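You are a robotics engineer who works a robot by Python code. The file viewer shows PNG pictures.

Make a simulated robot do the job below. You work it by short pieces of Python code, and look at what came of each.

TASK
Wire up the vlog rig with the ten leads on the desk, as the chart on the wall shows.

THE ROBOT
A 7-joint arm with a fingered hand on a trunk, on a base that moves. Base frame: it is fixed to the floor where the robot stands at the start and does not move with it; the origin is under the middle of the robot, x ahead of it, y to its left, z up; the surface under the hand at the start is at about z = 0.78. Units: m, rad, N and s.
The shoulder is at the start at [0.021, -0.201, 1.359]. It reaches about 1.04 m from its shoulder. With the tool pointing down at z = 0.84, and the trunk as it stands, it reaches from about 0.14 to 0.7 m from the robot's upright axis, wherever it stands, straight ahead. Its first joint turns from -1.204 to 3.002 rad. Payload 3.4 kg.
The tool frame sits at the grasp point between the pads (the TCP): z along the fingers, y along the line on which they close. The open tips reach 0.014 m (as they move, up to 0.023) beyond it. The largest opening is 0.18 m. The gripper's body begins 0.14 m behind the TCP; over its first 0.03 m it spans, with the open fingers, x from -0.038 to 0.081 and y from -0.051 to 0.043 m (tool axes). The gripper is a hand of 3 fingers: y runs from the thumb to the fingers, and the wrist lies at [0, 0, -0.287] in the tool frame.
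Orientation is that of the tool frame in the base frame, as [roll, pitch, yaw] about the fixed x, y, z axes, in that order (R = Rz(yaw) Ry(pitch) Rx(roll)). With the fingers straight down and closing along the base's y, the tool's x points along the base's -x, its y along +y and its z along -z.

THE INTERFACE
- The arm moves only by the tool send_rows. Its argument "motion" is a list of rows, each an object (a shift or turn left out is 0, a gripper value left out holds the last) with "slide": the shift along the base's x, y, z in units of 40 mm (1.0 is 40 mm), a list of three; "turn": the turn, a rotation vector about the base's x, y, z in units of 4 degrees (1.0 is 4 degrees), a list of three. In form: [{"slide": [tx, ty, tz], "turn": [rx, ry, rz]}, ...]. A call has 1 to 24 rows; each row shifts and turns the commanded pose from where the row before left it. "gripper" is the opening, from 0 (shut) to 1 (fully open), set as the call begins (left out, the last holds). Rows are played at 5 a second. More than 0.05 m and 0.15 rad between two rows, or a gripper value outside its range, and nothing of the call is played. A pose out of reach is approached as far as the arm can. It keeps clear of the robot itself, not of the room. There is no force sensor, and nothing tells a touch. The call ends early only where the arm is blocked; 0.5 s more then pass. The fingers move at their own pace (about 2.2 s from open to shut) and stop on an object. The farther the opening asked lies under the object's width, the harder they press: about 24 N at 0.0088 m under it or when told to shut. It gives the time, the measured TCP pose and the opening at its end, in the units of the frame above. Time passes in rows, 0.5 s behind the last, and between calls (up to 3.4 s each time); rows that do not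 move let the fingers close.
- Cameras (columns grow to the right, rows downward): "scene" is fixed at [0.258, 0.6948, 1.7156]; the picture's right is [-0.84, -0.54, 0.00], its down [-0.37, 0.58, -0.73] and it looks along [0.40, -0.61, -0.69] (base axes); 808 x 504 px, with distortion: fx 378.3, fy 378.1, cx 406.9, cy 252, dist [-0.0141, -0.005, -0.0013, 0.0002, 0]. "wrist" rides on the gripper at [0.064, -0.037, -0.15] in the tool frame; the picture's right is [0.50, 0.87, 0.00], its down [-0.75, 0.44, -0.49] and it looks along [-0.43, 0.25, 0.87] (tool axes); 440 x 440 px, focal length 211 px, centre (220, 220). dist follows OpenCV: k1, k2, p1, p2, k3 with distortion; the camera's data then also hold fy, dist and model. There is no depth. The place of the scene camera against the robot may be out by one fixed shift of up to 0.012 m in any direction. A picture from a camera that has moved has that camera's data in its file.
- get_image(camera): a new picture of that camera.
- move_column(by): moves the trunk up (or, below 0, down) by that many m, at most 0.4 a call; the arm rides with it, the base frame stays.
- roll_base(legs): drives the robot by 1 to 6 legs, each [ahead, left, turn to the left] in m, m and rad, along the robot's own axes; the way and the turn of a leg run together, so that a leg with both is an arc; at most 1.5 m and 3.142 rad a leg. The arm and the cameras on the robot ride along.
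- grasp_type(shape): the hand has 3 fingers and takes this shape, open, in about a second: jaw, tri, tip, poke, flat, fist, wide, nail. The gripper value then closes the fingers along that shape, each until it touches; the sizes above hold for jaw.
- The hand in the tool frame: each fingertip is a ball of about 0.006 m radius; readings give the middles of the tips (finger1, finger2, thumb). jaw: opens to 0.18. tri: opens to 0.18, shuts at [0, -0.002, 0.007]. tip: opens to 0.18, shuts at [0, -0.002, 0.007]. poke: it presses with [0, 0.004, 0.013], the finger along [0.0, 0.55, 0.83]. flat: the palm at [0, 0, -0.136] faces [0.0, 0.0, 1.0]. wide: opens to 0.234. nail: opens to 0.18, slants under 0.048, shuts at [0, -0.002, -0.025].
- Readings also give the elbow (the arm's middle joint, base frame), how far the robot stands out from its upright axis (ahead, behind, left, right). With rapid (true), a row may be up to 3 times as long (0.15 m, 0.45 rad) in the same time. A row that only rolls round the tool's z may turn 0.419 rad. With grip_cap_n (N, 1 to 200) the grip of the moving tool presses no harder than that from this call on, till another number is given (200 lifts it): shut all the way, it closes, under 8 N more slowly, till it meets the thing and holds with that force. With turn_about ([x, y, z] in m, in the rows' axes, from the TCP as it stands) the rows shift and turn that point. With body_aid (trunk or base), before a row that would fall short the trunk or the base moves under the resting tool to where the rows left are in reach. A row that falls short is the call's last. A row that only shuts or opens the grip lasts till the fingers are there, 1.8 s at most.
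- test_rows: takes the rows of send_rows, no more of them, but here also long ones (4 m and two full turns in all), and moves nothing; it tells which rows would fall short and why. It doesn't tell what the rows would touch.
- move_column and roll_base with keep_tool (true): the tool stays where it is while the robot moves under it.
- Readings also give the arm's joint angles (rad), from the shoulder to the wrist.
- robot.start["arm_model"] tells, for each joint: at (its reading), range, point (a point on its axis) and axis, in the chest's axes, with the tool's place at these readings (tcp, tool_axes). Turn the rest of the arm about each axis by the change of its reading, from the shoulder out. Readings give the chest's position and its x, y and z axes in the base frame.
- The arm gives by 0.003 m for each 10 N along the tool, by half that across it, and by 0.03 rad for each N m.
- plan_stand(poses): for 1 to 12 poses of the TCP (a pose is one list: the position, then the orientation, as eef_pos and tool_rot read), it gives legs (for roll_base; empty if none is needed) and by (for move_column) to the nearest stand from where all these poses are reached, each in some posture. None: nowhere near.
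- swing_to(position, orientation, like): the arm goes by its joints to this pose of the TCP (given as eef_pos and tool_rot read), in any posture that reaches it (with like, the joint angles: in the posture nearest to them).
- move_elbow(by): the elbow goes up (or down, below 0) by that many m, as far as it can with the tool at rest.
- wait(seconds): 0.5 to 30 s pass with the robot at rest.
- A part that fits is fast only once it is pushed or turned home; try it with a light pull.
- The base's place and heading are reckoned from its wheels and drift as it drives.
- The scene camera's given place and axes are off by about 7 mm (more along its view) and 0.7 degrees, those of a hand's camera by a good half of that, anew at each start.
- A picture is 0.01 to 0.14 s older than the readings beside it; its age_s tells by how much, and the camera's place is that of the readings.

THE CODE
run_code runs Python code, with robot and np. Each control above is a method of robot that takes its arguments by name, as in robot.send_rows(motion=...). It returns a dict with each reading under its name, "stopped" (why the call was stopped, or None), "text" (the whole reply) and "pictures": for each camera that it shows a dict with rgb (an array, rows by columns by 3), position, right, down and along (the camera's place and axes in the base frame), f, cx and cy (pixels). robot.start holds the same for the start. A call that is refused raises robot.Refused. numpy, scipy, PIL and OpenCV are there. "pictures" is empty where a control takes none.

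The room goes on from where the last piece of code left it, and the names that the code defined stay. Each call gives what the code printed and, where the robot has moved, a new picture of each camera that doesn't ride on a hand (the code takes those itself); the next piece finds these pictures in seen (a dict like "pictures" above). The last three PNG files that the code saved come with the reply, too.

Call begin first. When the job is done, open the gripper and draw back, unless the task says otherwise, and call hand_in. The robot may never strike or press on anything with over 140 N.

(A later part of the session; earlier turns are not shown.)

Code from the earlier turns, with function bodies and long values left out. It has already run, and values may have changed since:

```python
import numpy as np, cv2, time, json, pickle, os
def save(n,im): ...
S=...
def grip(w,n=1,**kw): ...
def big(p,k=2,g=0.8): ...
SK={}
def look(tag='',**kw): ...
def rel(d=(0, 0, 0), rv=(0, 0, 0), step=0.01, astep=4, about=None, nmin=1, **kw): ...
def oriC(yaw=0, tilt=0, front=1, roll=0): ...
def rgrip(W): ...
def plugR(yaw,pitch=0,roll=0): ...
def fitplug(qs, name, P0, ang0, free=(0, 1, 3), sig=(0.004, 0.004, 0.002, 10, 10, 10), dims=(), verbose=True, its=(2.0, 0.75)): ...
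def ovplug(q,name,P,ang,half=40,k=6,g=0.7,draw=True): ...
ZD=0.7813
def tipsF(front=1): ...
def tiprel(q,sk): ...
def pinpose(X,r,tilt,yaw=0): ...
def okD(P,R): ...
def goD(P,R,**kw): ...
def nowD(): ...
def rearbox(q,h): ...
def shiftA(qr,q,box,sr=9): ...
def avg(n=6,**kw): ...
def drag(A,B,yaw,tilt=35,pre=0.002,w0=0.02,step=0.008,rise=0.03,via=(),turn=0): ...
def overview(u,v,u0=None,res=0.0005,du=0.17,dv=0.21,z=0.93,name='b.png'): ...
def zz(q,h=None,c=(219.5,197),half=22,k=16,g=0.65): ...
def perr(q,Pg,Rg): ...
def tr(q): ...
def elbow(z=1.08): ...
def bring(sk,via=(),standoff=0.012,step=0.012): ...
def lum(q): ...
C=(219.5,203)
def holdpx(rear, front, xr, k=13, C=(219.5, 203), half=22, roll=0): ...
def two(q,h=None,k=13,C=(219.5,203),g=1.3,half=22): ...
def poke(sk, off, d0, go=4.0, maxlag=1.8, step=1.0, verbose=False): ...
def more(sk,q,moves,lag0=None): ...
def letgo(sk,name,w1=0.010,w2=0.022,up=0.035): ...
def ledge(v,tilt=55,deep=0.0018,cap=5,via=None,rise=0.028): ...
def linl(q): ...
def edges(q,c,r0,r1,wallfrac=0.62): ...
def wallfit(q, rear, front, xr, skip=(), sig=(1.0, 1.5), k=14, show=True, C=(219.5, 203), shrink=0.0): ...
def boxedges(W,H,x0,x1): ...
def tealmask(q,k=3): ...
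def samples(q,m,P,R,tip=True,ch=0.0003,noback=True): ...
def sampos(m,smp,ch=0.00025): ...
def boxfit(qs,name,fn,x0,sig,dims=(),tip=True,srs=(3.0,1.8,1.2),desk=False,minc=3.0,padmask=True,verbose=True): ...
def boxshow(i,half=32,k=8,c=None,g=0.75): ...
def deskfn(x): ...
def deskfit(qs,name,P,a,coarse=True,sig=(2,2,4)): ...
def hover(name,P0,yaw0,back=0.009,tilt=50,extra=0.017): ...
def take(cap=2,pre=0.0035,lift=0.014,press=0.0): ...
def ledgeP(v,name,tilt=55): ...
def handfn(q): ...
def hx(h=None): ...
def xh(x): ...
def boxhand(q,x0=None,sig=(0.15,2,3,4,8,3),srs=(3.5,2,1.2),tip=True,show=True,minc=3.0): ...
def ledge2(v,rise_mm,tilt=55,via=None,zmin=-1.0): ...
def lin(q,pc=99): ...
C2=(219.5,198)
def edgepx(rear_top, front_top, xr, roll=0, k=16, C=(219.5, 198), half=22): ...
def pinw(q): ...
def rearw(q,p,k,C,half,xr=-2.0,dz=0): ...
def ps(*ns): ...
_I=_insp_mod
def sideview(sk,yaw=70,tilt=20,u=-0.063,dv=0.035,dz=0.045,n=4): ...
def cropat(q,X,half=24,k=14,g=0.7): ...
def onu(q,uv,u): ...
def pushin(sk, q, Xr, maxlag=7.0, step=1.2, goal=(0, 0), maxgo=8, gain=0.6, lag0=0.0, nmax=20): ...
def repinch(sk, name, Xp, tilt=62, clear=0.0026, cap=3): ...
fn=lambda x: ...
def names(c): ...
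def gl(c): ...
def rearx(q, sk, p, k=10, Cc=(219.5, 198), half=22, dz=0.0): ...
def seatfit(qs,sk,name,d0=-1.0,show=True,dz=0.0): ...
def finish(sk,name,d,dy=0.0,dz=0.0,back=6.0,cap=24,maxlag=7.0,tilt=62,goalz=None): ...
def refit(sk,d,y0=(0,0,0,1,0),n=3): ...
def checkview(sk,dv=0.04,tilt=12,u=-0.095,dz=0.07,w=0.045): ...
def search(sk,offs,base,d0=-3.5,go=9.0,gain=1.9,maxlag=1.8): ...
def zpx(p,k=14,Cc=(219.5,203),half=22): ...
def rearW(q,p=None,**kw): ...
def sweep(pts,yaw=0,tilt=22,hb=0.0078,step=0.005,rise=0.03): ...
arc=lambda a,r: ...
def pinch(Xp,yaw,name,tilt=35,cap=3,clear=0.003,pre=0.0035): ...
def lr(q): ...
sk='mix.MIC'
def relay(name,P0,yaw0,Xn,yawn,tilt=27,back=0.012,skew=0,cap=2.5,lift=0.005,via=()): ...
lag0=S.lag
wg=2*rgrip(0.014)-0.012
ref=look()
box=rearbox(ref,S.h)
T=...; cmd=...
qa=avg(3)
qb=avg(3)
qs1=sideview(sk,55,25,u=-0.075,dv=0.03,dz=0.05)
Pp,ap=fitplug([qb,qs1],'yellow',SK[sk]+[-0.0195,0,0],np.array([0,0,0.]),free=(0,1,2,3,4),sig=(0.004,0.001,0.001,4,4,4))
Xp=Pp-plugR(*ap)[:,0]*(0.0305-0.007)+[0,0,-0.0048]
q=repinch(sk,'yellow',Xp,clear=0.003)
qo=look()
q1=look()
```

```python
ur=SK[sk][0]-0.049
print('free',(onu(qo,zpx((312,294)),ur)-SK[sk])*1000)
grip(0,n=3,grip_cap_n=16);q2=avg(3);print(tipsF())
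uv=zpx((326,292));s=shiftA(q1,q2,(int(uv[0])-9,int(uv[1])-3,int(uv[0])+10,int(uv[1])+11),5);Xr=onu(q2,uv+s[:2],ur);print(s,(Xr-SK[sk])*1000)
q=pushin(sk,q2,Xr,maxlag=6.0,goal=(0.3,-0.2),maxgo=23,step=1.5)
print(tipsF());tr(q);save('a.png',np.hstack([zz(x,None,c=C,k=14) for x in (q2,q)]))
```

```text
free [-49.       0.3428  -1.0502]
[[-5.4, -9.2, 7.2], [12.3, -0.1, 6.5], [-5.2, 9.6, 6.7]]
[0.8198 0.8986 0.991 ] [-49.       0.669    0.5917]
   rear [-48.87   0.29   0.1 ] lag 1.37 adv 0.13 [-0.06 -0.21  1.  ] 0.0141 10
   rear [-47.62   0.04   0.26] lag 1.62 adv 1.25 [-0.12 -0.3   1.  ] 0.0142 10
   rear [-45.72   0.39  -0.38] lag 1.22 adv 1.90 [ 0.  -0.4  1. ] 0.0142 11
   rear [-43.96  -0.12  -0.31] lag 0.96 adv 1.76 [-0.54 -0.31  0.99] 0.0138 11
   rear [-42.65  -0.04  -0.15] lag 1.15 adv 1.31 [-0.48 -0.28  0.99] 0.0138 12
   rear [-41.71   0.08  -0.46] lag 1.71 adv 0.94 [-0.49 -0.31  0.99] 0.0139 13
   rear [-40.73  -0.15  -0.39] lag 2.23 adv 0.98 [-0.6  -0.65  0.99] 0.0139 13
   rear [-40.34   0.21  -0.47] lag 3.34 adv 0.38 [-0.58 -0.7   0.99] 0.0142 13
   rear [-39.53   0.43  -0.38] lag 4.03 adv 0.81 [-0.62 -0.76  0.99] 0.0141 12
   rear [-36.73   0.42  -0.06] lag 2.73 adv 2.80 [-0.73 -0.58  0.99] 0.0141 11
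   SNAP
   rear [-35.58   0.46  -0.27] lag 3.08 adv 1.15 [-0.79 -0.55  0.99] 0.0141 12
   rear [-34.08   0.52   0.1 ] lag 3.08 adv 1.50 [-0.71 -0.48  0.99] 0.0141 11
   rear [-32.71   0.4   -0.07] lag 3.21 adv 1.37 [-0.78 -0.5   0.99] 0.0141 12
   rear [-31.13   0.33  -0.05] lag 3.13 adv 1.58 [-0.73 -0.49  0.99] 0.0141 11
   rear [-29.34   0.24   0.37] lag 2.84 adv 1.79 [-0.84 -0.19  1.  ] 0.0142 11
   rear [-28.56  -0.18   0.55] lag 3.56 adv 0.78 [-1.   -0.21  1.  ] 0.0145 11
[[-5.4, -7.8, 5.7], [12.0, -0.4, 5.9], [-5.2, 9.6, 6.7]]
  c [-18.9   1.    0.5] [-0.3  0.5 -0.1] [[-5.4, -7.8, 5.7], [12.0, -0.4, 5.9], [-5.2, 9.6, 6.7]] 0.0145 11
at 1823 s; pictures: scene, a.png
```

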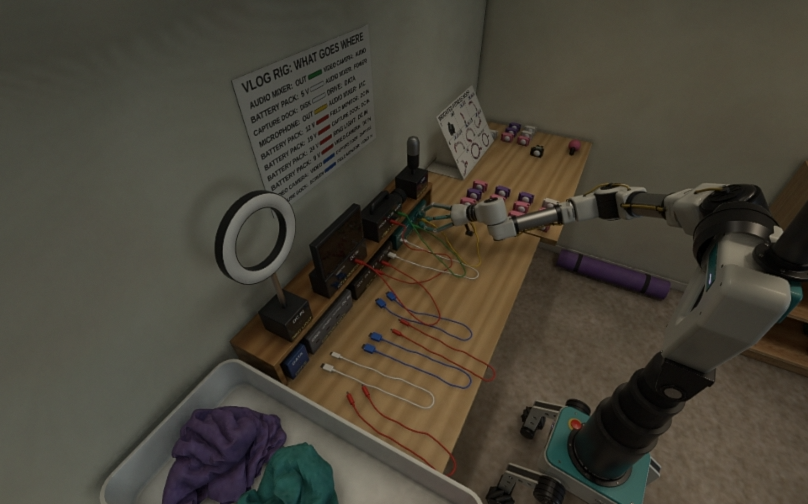

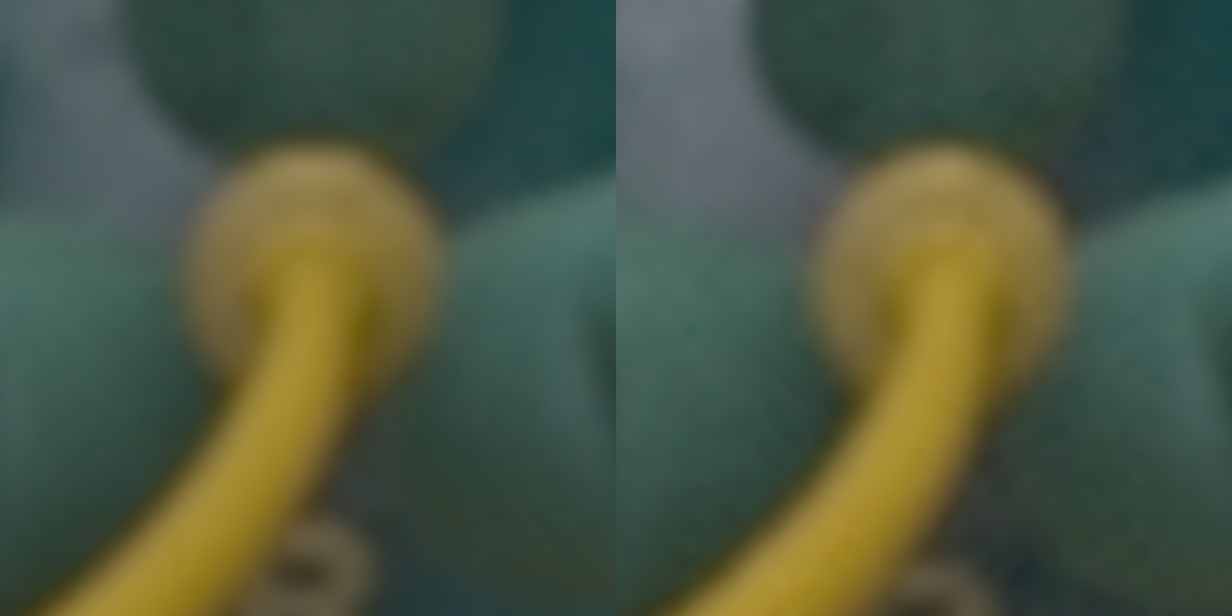

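```python
q=more(sk,q,[(1.2,0,0),(1.2,0,0)])
if S.lag<5.3: q=more(sk,q,[(1.2,0,0)])
letgo(sk,'yellow',w1=0.007,w2=0.014,up=0.025)
qs1=sideview(sk,60,22,u=-0.07,dv=0.035,dz=0.05)
save('a.png',np.hstack([cv2.resize(np.ascontiguousarray(big(qs1,2)[::-1,::-1]),(672,672)),ovplug(qs1,'yellow',SK[sk],np.zeros(3),42,8)[::-1,::-1]]))
```

```text
push [-18.9    1.06   0.49] lag 4.72 adv 0.05 [[-5.4, -7.8, 5.7], [12.0, -0.4, 5.9], [-5.2, 9.6, 6.7]] 11
   push [-18.52   1.14   0.58] lag 5.54 adv 0.38 [[-5.4, -7.8, 5.7], [11.6, 0.1, 6.2], [-5.2, 9.6, 6.7]] 11
at 1834 s; pictures: scene, a.png
```

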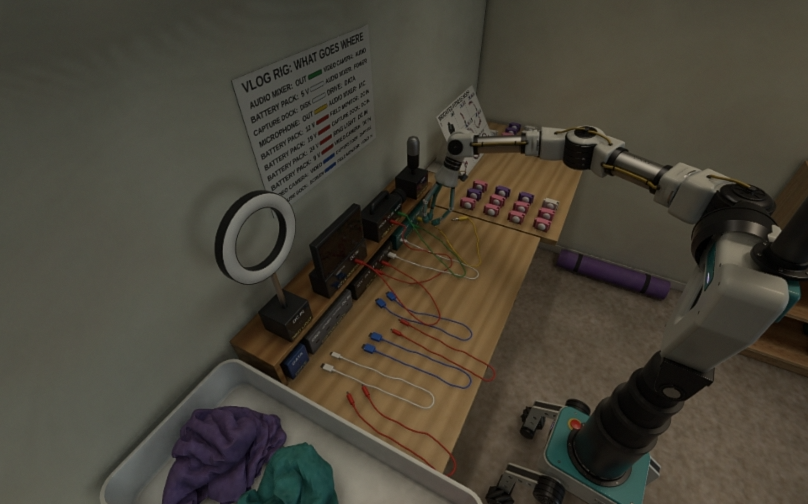

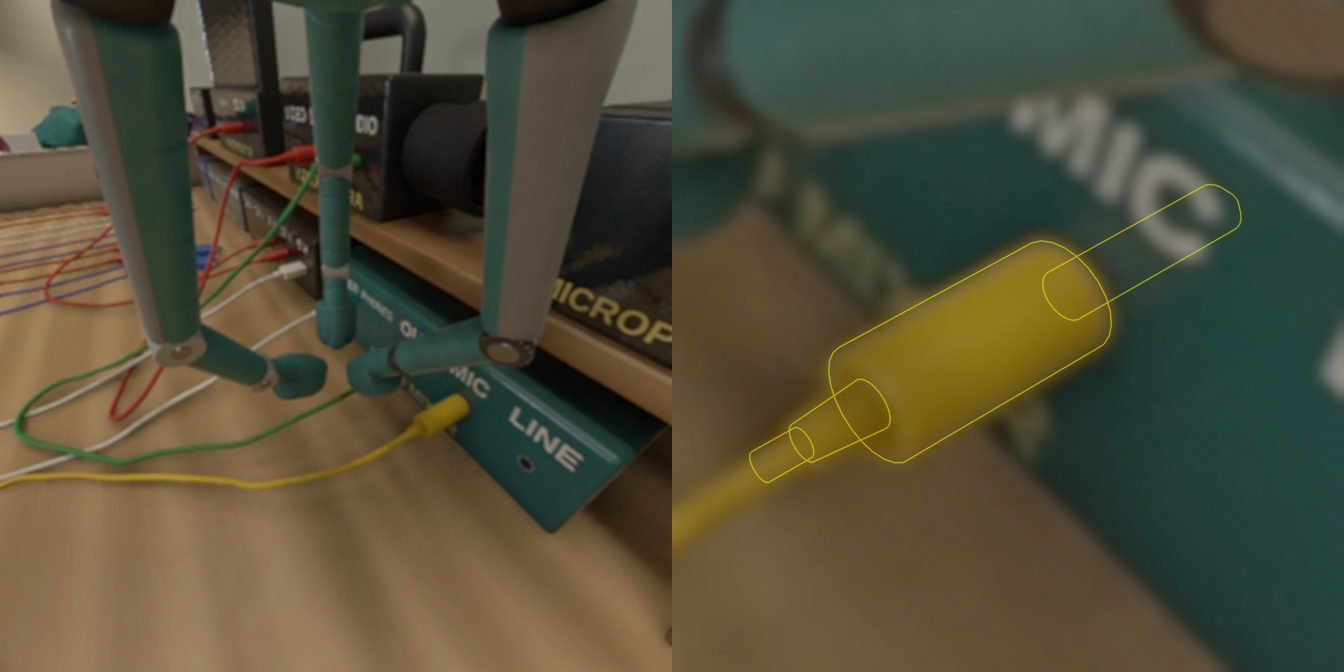

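```python
rel([-0.05,0,0.04],step=0.015)
overview(0.64,-0.36)
save('a.png',np.ascontiguousarray(big(S.q,2)[::-1,::-1]))
```

```text
at 1840 s; pictures: scene, b.png, a.png
```

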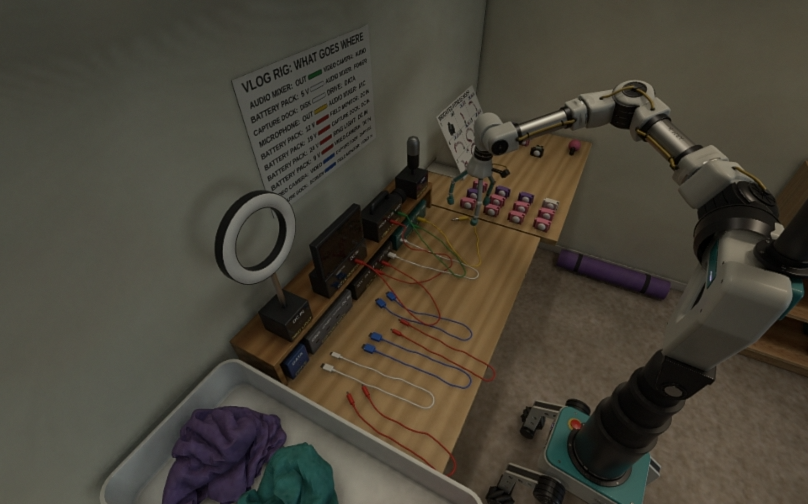

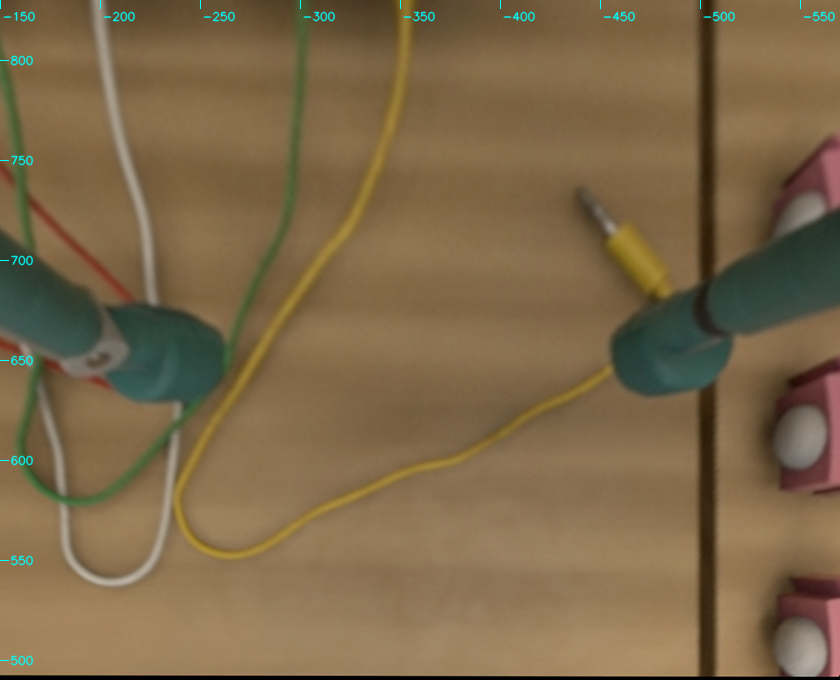

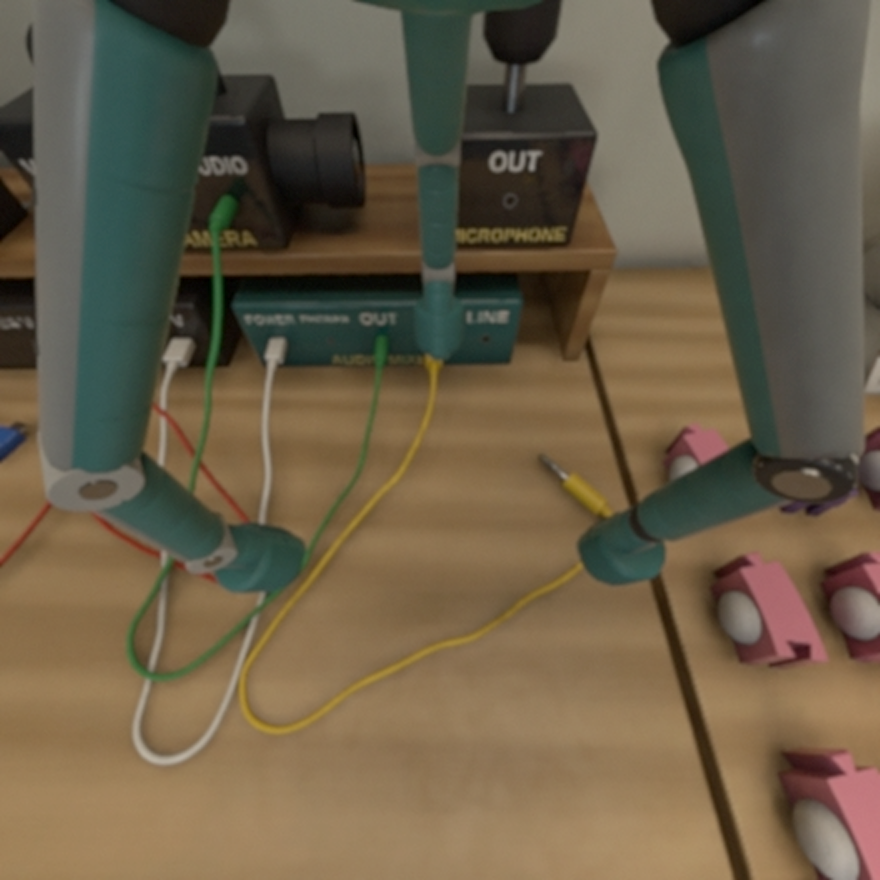

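```python
drag((0.6275,-0.422),(0.632,-0.352),-58,w0=0.018,tilt=25,step=0.005)
overview(0.64,-0.36)
```

```text
pressed [-1.1  0.4  1.3] [[-2.6, -3.8, 7.2], [5.0, -0.6, 8.6], [-1.2, 2.7, 7.1]]
 end z 0.6
at 1861 s; pictures: scene, b.png
```

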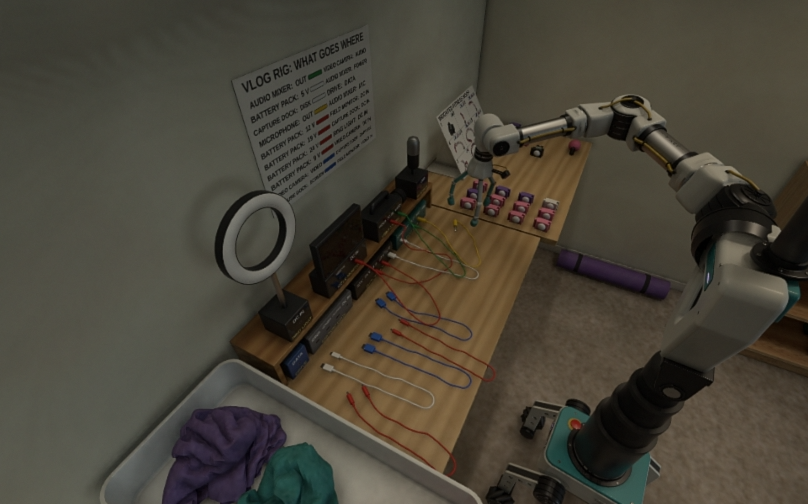

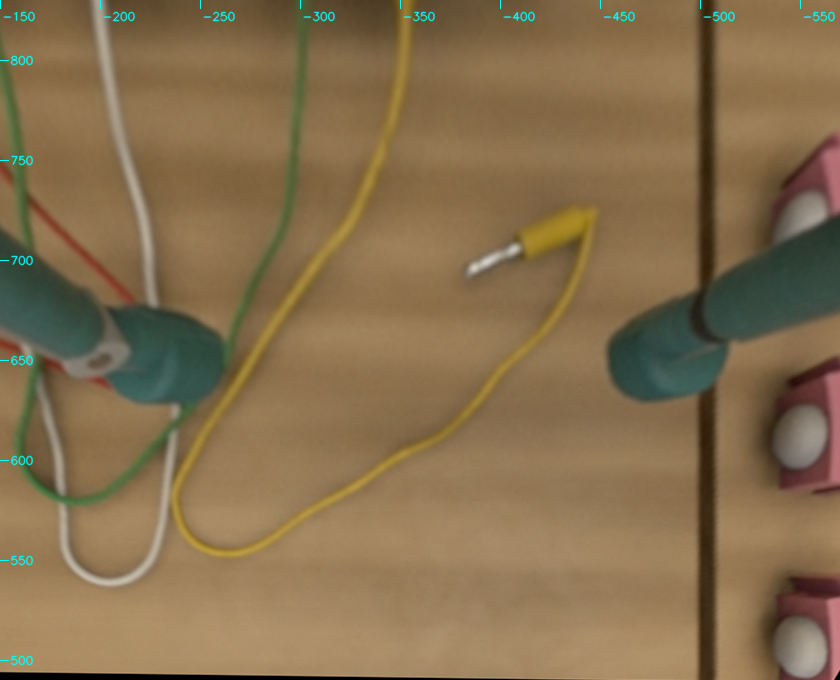

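```python
for yw in (117,105,95): print(yw,okD(*pinpose([0.715,-0.425,ZD+0.0073],0.015,25,yw)))
elbow()
goD(np.array([0.70,-0.41,0.90]),oriC(60,20,1))
relay('yellow',(0.708,-0.411),117,(0.705,-0.405),-12,tilt=25,back=0.015,skew=-8,via=[((0.712,-0.42),50)],lift=0.004)
```

```text
REACH [ 0.713 -0.422  0.798] would fall short: row 11, 12, 13, 14, 15 (row 11: the arm is stretched; short by 0.004 m and 0.052 rad; the last pose is in reach with the trunk moved by -0.2 m; with body_aid the robot looks for a place from which the rows are in reach)
fingertips at the last
117 False
REACH [ 0.714 -0.421  0.798] would fall short: row 11, 12, 13, 14 (row 11: the arm is stretched; short by 0.004 m and 0.035 rad; the last pose is in reach with the trunk moved by -0.15 m; with body_aid the robot looks for a place from which the rows are in reach)
fingertips at the last po
105 False
REACH [ 0.715 -0.421  0.798] would fall short: row 11, 12, 13 (row 11: the arm is stretched; short by 0.004 m and 0.035 rad; the last pose is in reach with the trunk moved by -0.25 m; with body_aid the robot looks for a place from which the rows are in reach)
fingertips at the last pose, 
95 False
REACH [ 0.712 -0.422  0.848] would fall short: row 4, 5, 6, 7 (row 4: the arm is stretched; short by 0.005 m and 0.052 rad; the last pose is in reach with the trunk moved by -0.15 m; with body_aid the robot looks for a place from which the rows are in reach)
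fingertips at the last pose, a
Traceback (most recent call last):
  File "code282", line 4, in <module>
    relay('yellow',(0.708,-0.411),117,(0.705,-0.405),-12,tilt=25,back=0.015,skew=-8,via=[((0.712,-0.42),50)],lift=0.004)
    ~~~~~^^^^^^^^^^^^^^^^^^^^^^^^^^^^^^^^^^^^^^^^^^^^^^^^^^^^^^^^^^^^^^^^^^^^^^^^^^^^^^^^^^^^^^^^^^^^^^^^^^^^^^^^^^^^^^^
AssertionError
at 1866 s; pictures: scene
```

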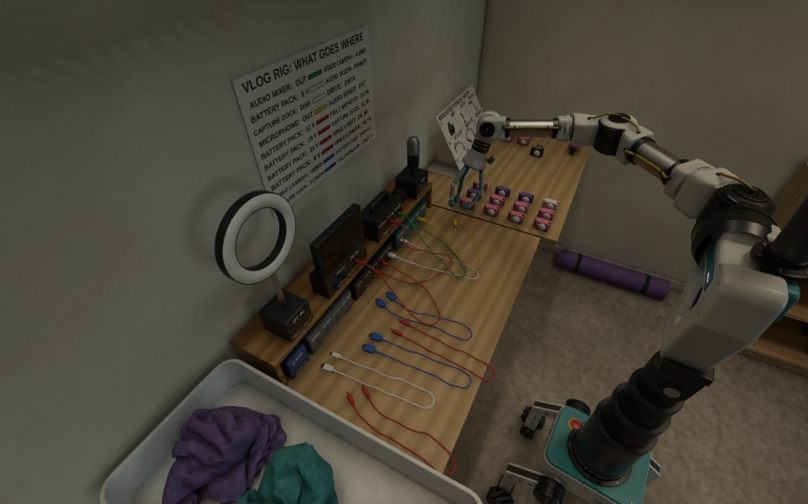

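```python
import io,contextlib
def okq(P,R):
    with contextlib.redirect_stdout(io.StringIO()): return okD(P,R)
goD(np.array([0.68,-0.39,0.88]),oriC(0,22,1));goD(np.array([0.715,-0.42,0.85]),oriC(-60,25,1));q1=look()
for X,yw in (((0.715,-0.425),-63),((0.66,-0.40),-110),((0.64,-0.40),-130),((0.63,-0.40),-150),((0.61,-0.40),-170)): print(X,yw,okq(*pinpose([X[0],X[1],ZD+0.0073],0.015,25,yw)))
Pp,ap=deskfit([q1],'yellow',np.array([0.708,-0.411,ZD+0.007]),np.array([117,0,0.]));print(Pp,ap)
save('a.png',np.hstack([ovplug(q1,'yellow',Pp,ap,50,7)[::-1,::-1],cv2.resize(np.ascontiguousarray(big(q1,2)[::-1,::-1]),(700,700))]))
```

```text
(0.715, -0.425) -63 True
(0.66, -0.4) -110 True
(0.64, -0.4) -130 True
(0.63, -0.4) -150 True
(0.61, -0.4) -170 True
[ 0.7065 -0.4132  0.7883] [111.6217   0.       0.    ]
at 1872 s; pictures: scene, a.png
```

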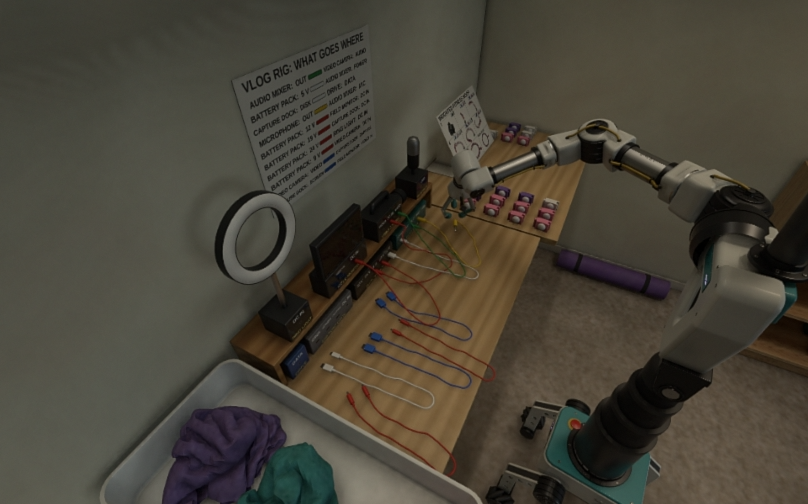

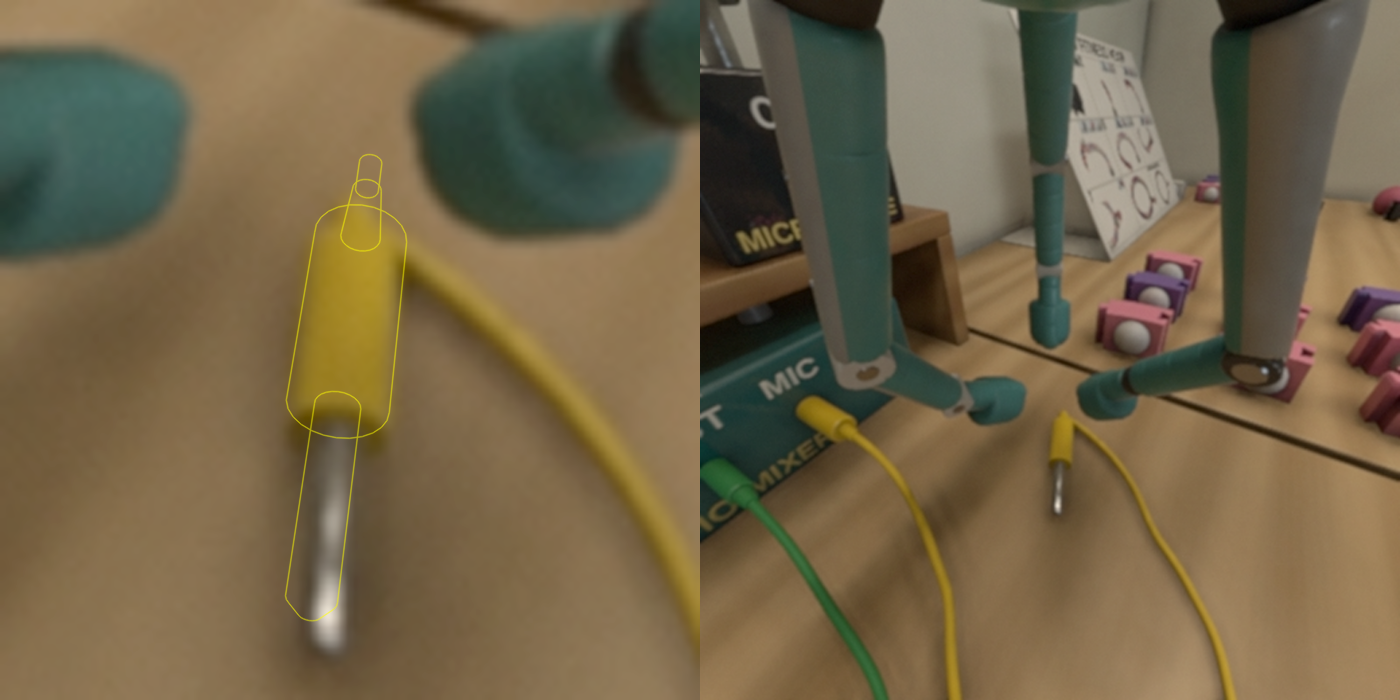

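```python
qa,qc=pinch((0.7134,-0.4256),-63,'yellow',tilt=25,cap=2.5,clear=0.003,pre=0.0035)
rel([0,0,0.004],step=0.002);qd=look();print(tipsF())
ims=[zz(x,None,c=C2,k=5,half=50) for x in (qc,qd)]
if abs(tipsF()[0][1]-tipsF()[2][1])>19:
    for X,yw in (((0.67,-0.41),-110),((0.635,-0.40),-150),((0.625,-0.395),-178)):
        Pg,Rg=pinpose([X[0],X[1],ZD+0.0073],0.015,25,yw);goD(Pg+[0,0,0.004],Rg,step=0.008,astep=4)
    rel([0,0,-0.003]);qe=look();print(tipsF());grip(0.028,n=2,grip_cap_n=5);qf=look();rel([0,0,0.03]);ims+=[zz(qf,None,c=C2,k=5,half=50)]
save('a.png',np.hstack(ims))
```

```text
servo left [ 1.4  -0.96 -1.  ] [ 0.09  0.22 -0.27]
 shut [-1.03 -0.02  0.51] [[-6.0, -11.4, 7.4], [12.2, 0.6, 5.9], [-7.2, 12.0, 6.9]] 0.0176
[[-7.0, -12.6, 7.4], [12.3, 1.2, 6.1], [-7.2, 12.0, 6.9]]
REACH [ 0.621 -0.395  0.802] would fall short: row 3, 4 (row 3: the arm is stretched; short by 0.003 m and 0.122 rad; the last pose is in reach with the trunk moved by -0.15 m; with body_aid the robot looks for a place from which the rows are in reach)
fingertips at the last pose, as now 
Traceback (most recent call last):
  File "code284", line 6, in <module>
    Pg,Rg=pinpose([X[0],X[1],ZD+0.0073],0.015,25,yw);goD(Pg+[0,0,0.004],Rg,step=0.008,astep=4)
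                                                     ~~~^^^^^^^^^^^^^^^^^^^^^^^^^^^^^^^^^^^^^^
AssertionError
at 1886 s; pictures: scene
```

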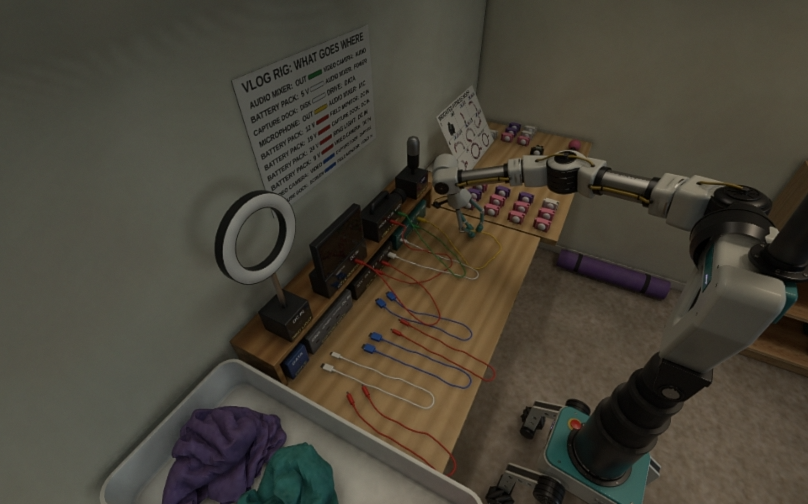

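```python
Pg,Rg=pinpose([0.60,-0.385,ZD+0.0073],0.015,25,-178)
if okq(Pg+[0,0,0.004],Rg): goD(Pg+[0,0,0.004],Rg,step=0.008,astep=4)
else: print('stay')
rel([0,0,-0.003]);qe=look();print(tipsF());grip(0.028,n=2,grip_cap_n=5);qf=look();rel([-0.01,0,0.035])
save('a.png',np.hstack([zz(x,None,c=C2,k=5,half=60) for x in (qe,qf)]))
goD(np.array([0.60,-0.38,0.87]),oriC(-90,15,1));overview(0.60,-0.36)
```

```text
[[-6.8, -12.0, 6.7], [13.3, 0.4, 6.2], [-7.5, 12.3, 6.1]]
at 1902 s; pictures: scene, a.png, b.png
```

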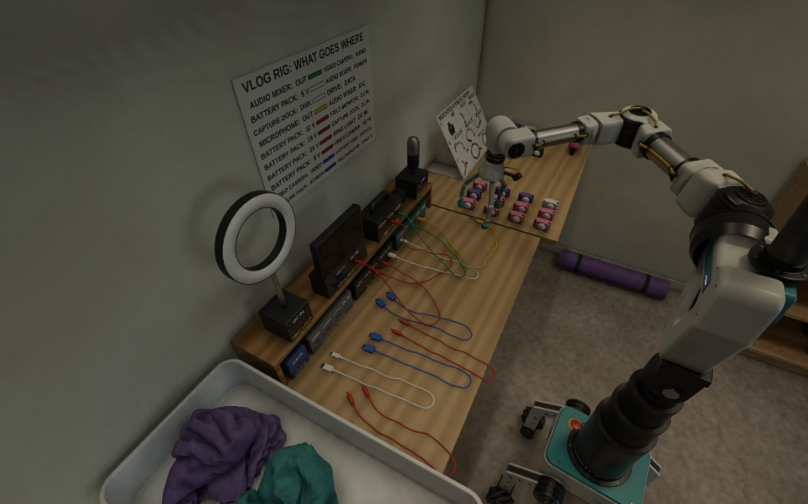

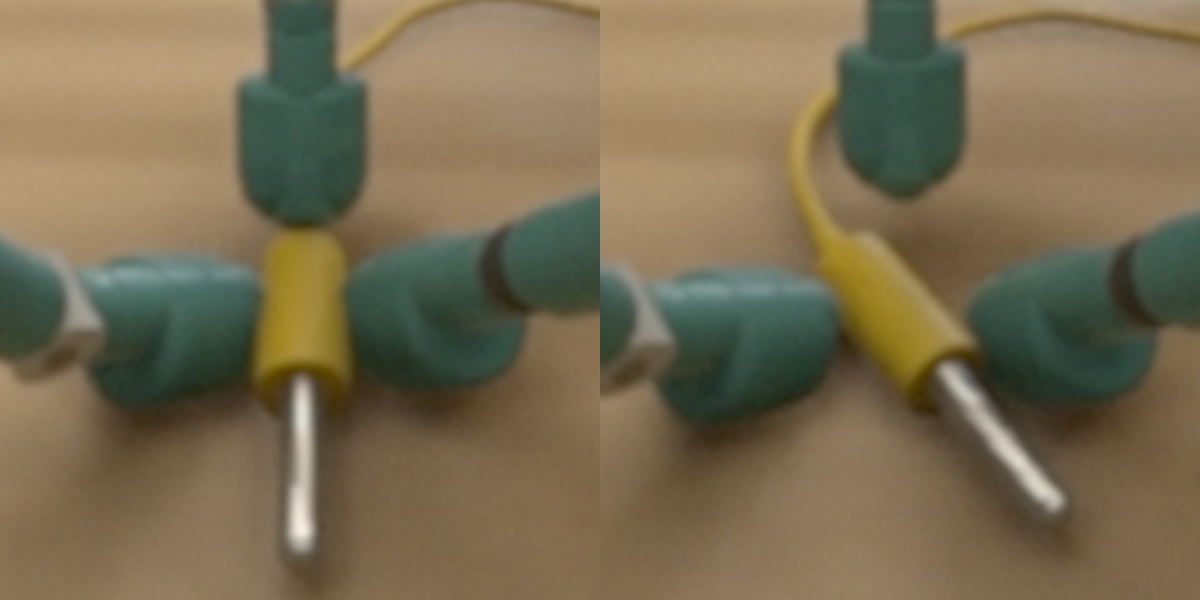

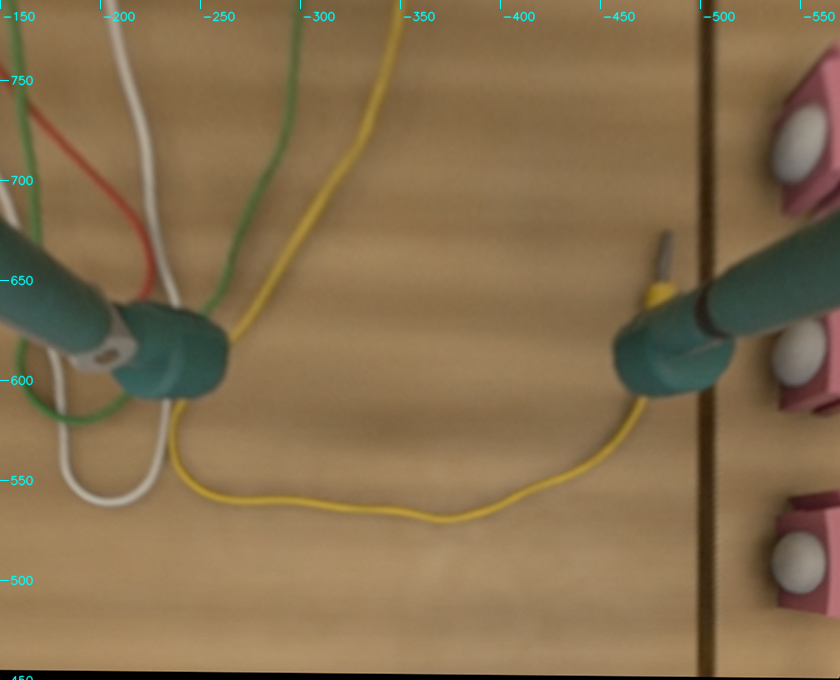

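```python
print(S.r['joint angles'] if 'joint angles' in S.r else [k for k in S.r]);elbow()
grip(0.03,n=1,grip_cap_n=5);Pg,Rg=pinpose([0.633,-0.479,ZD+0.0073],0.015,28,-38);goD(Pg+[0,0,0.05],Rg);q1=look()
Pp,ap=deskfit([q1],'yellow',np.array([0.647,-0.481,ZD+0.007]),np.array([-8,0,0.]));print(Pp,ap)
save('a.png',np.hstack([ovplug(q1,'yellow',Pp,ap,50,7)[::-1,::-1],cv2.resize(np.ascontiguousarray(big(q1,2)[::-1,::-1]),(700,700))]))
```

```text
[1.742, 0.93, -1.726, 1.756, 1.567, -1.436, -0.319]
[ 0.643  -0.4792  0.7883] [-6.301  0.     0.   ]
at 1906 s; pictures: scene, a.png
```

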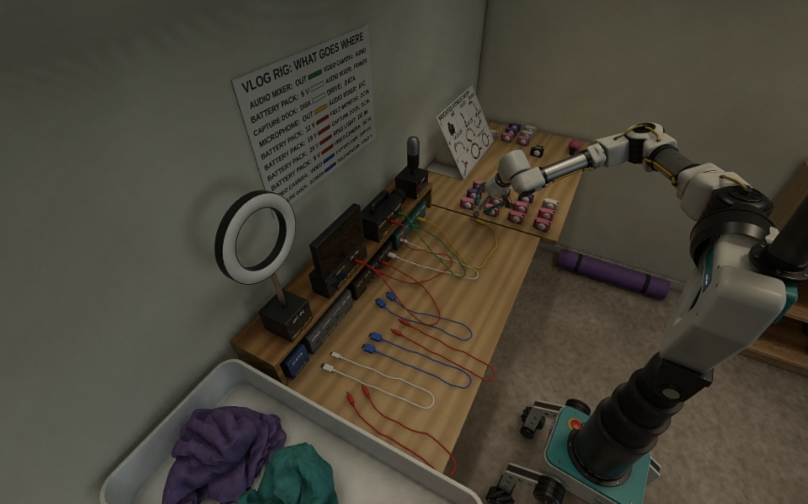

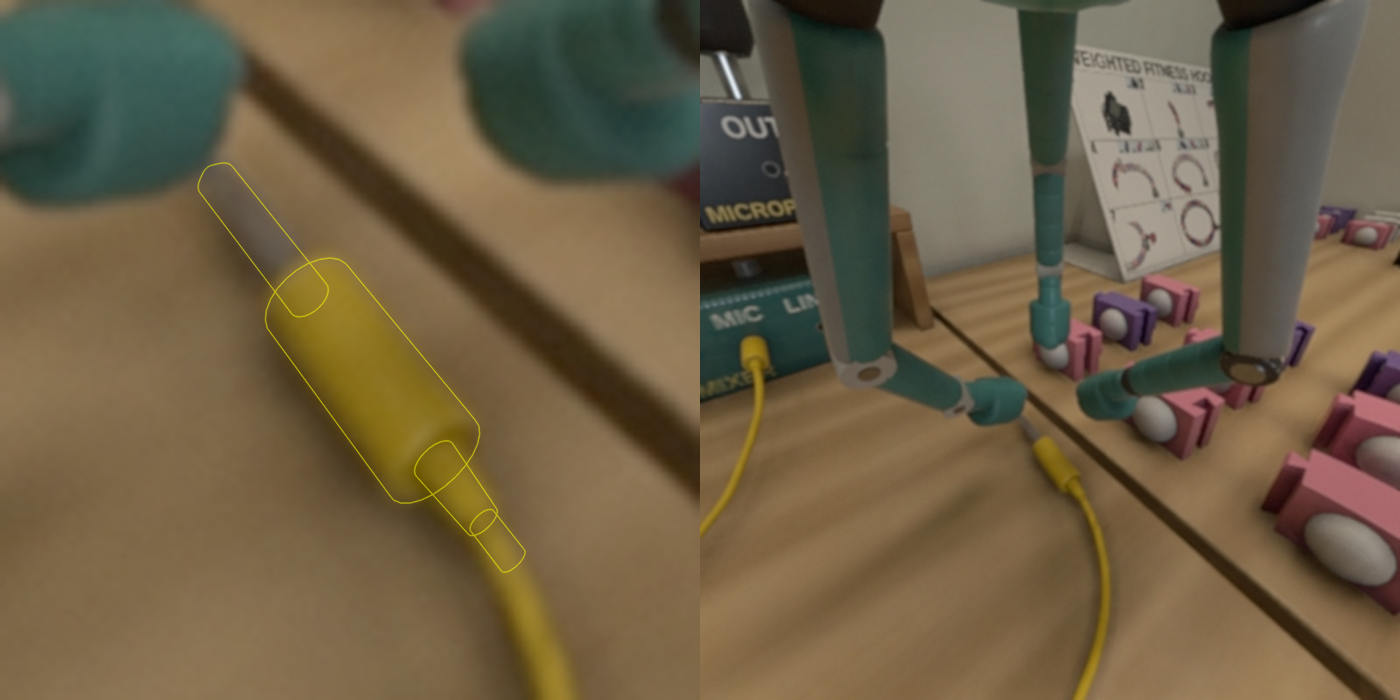

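```python
Xp=Pp-plugR(*ap)[:,0]*0.0155
qa,qc=pinch(Xp,-34,'yellow',tilt=28,cap=2.5,clear=0.0045,pre=0.003)
rel([0,0,0.003],step=0.002)
Pg,Rg=pinpose([0.675,-0.412,ZD+0.0073],0.015,28,-25);goD(Pg+[0,0,0.003],Rg,step=0.008,astep=4);qd=look();print(tipsF())
rel([0,0,-0.002]);grip(2*rgrip(0.014+0.006)-0.012,n=2,grip_cap_n=3);qe=look()
Pg,Rg=pinpose([0.675,-0.412,ZD+0.0073],0.015,48,-10);goD(Pg+[0,0,0.002],Rg,step=0.004,astep=3);qf=avg(3);print(perr(qf,Pg,Rg),tipsF())
save('a.png',np.hstack([zz(x,None,c=C2,k=5,half=40) for x in (qc,qd,qe,qf)]))
```

```text
shut [-0.95 -0.24  0.41] [[-6.8, -13.4, 7.3], [11.7, 0.3, 6.6], [-6.9, 12.0, 7.0]] 0.0179
[[-6.8, -12.1, 6.9], [10.2, 0.5, 5.6], [-6.7, 11.5, 6.5]]
(array([0.12, 3.45, 2.64]), array([-0.16, -0.08,  0.04])) [[-8.4, -14.8, 7.2], [17.7, 0.2, 5.4], [-9.2, 14.8, 7.2]]
at 1920 s; pictures: scene, a.png
```

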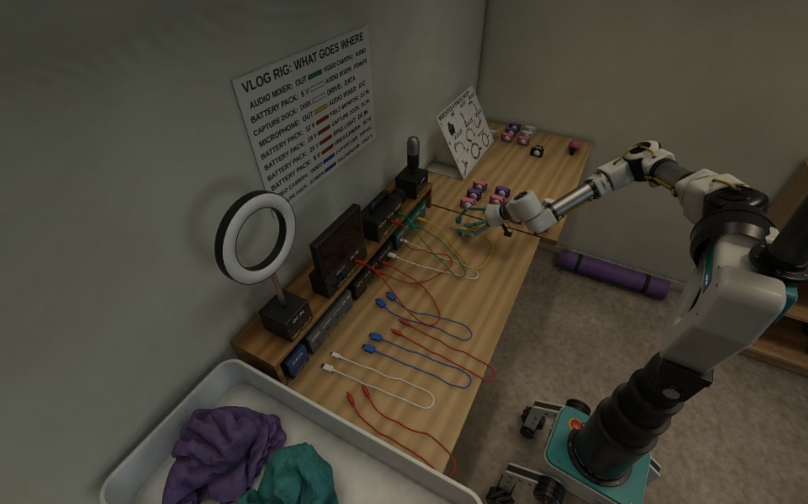

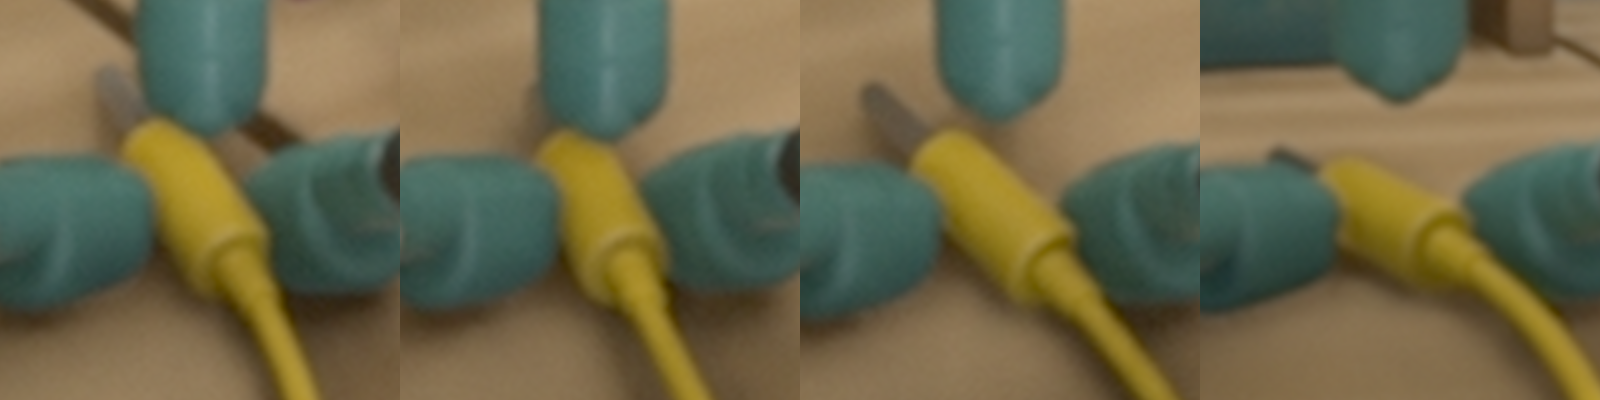

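```python
Pg,Rg=pinpose([0.675,-0.412,ZD+0.0073],0.015,48,18);goD(Pg+[0,0,0.002],Rg,step=0.004,astep=3);qf=avg(3)
Pp,ap=deskfit([qf],'yellow',np.array([0.688,-0.405,ZD+0.007]),np.array([28,0,0.]));print(Pp,ap,perr(qf,Pg,Rg))
save('a.png',np.hstack([ovplug(qf,'yellow',Pp,ap,35,10)[::-1,::-1],cv2.resize(np.ascontiguousarray(big(qf,2)[::-1,::-1]),(700,700))]))
```

```text
[ 0.6928 -0.4041  0.7883] [24.7909  0.      0.    ] (array([0.57, 0.8 , 2.87]), array([ 0.3 , -0.09,  0.15]))
at 1923 s; pictures: scene, a.png
```

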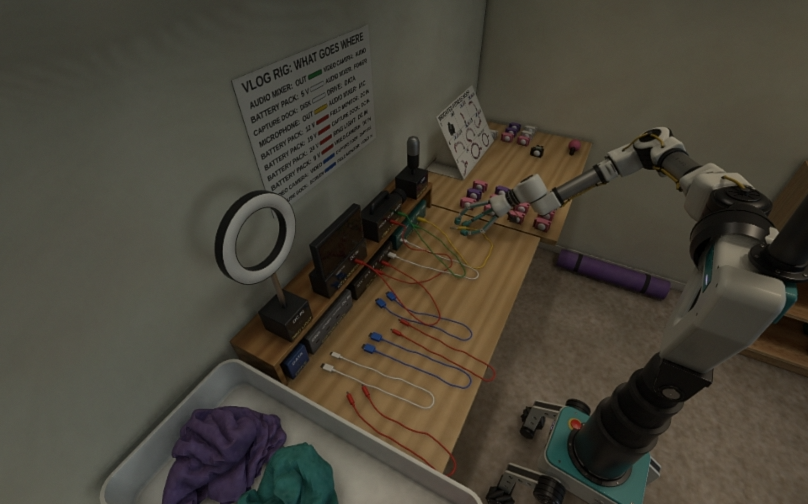

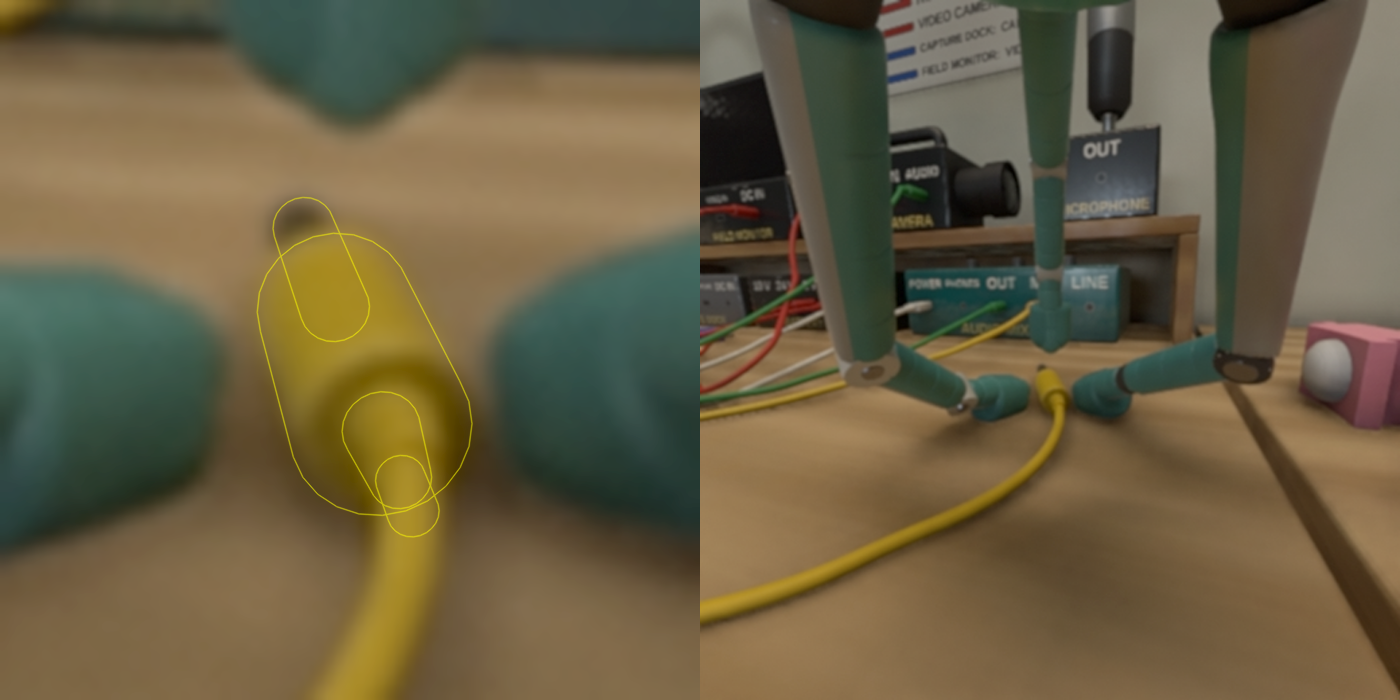

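```python
S.name='yellow';S.tilt=48;S.back=0.0145;S.plug=(Pp-plugR(*ap)[:,0]*0.001,ap)
qd=take(cap=4,pre=0.0035,under=0.005)
```

```text
shut [ 0.  -1.5 -1.2] 0.0162 [[-6.2, -11.3, 6.9], [8.3, -0.3, 4.9], [-6.1, 9.6, 6.3]]
 lifted [-0.3 -1.2 11.4] 0.0162 [[-7.4, -11.9, 7.4], [8.5, 0.7, 5.6], [-6.4, 12.1, 7.4]]
 on desk tip [46.22  0.58 -9.46] rear [-13.78   0.68  -9.35] ang [-0.09 -0.1   0.18] [ 0.3 -0.8  0. ]
 shift [-0.84 -1.04  0.98]
at 1929 s; pictures: scene, b.png
```

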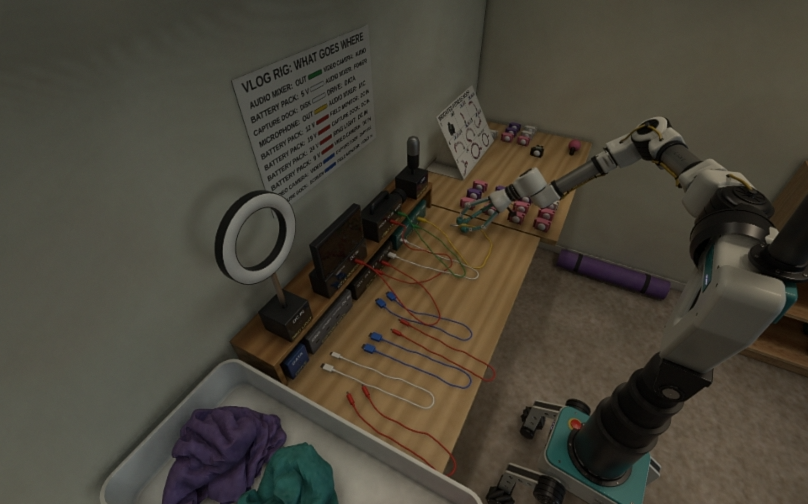

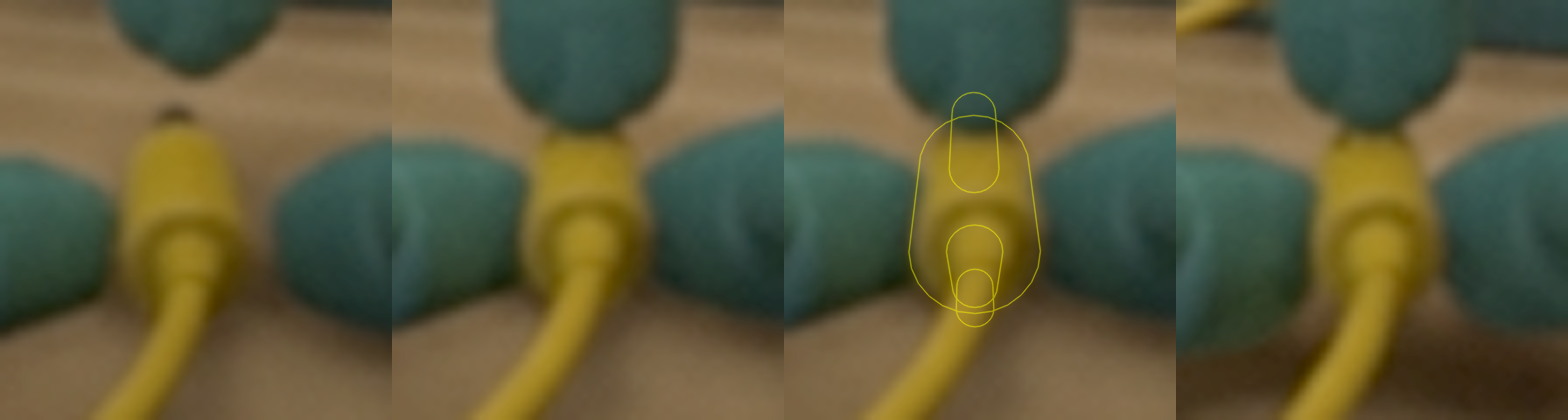

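```python
sk='mic.OUT';P,R=nowD();Rw=oriC(0,48,1)
qv=bring(sk,via=[(P+[0.01,0.005,0.04],oriC(15,48,1)),(np.array([0.74,-0.407,0.915]),Rw)],standoff=0.008,step=0.012);print(shiftA(qd,qv,rearbox(qd,S.h),6))
save('a.png',np.hstack([zz(S.tq[1],S.h,c=C,k=11,half=25),zz(qd,S.h,c=C,k=11,half=25),zz(qv,S.h,c=C,k=11,half=25)]));save('b.png',two(qv,k=14))
```

```text
at [array([-6.9 ,  0.75,  0.46]), array([ 0.2 , -0.15,  0.36])] [[-7.4, -11.9, 7.4], [8.5, 0.7, 5.6], [-6.4, 12.1, 7.4]] 0.0158
[-0.4499 -1.0913  0.948 ]
at 1933 s; pictures: scene, a.png, b.png
```

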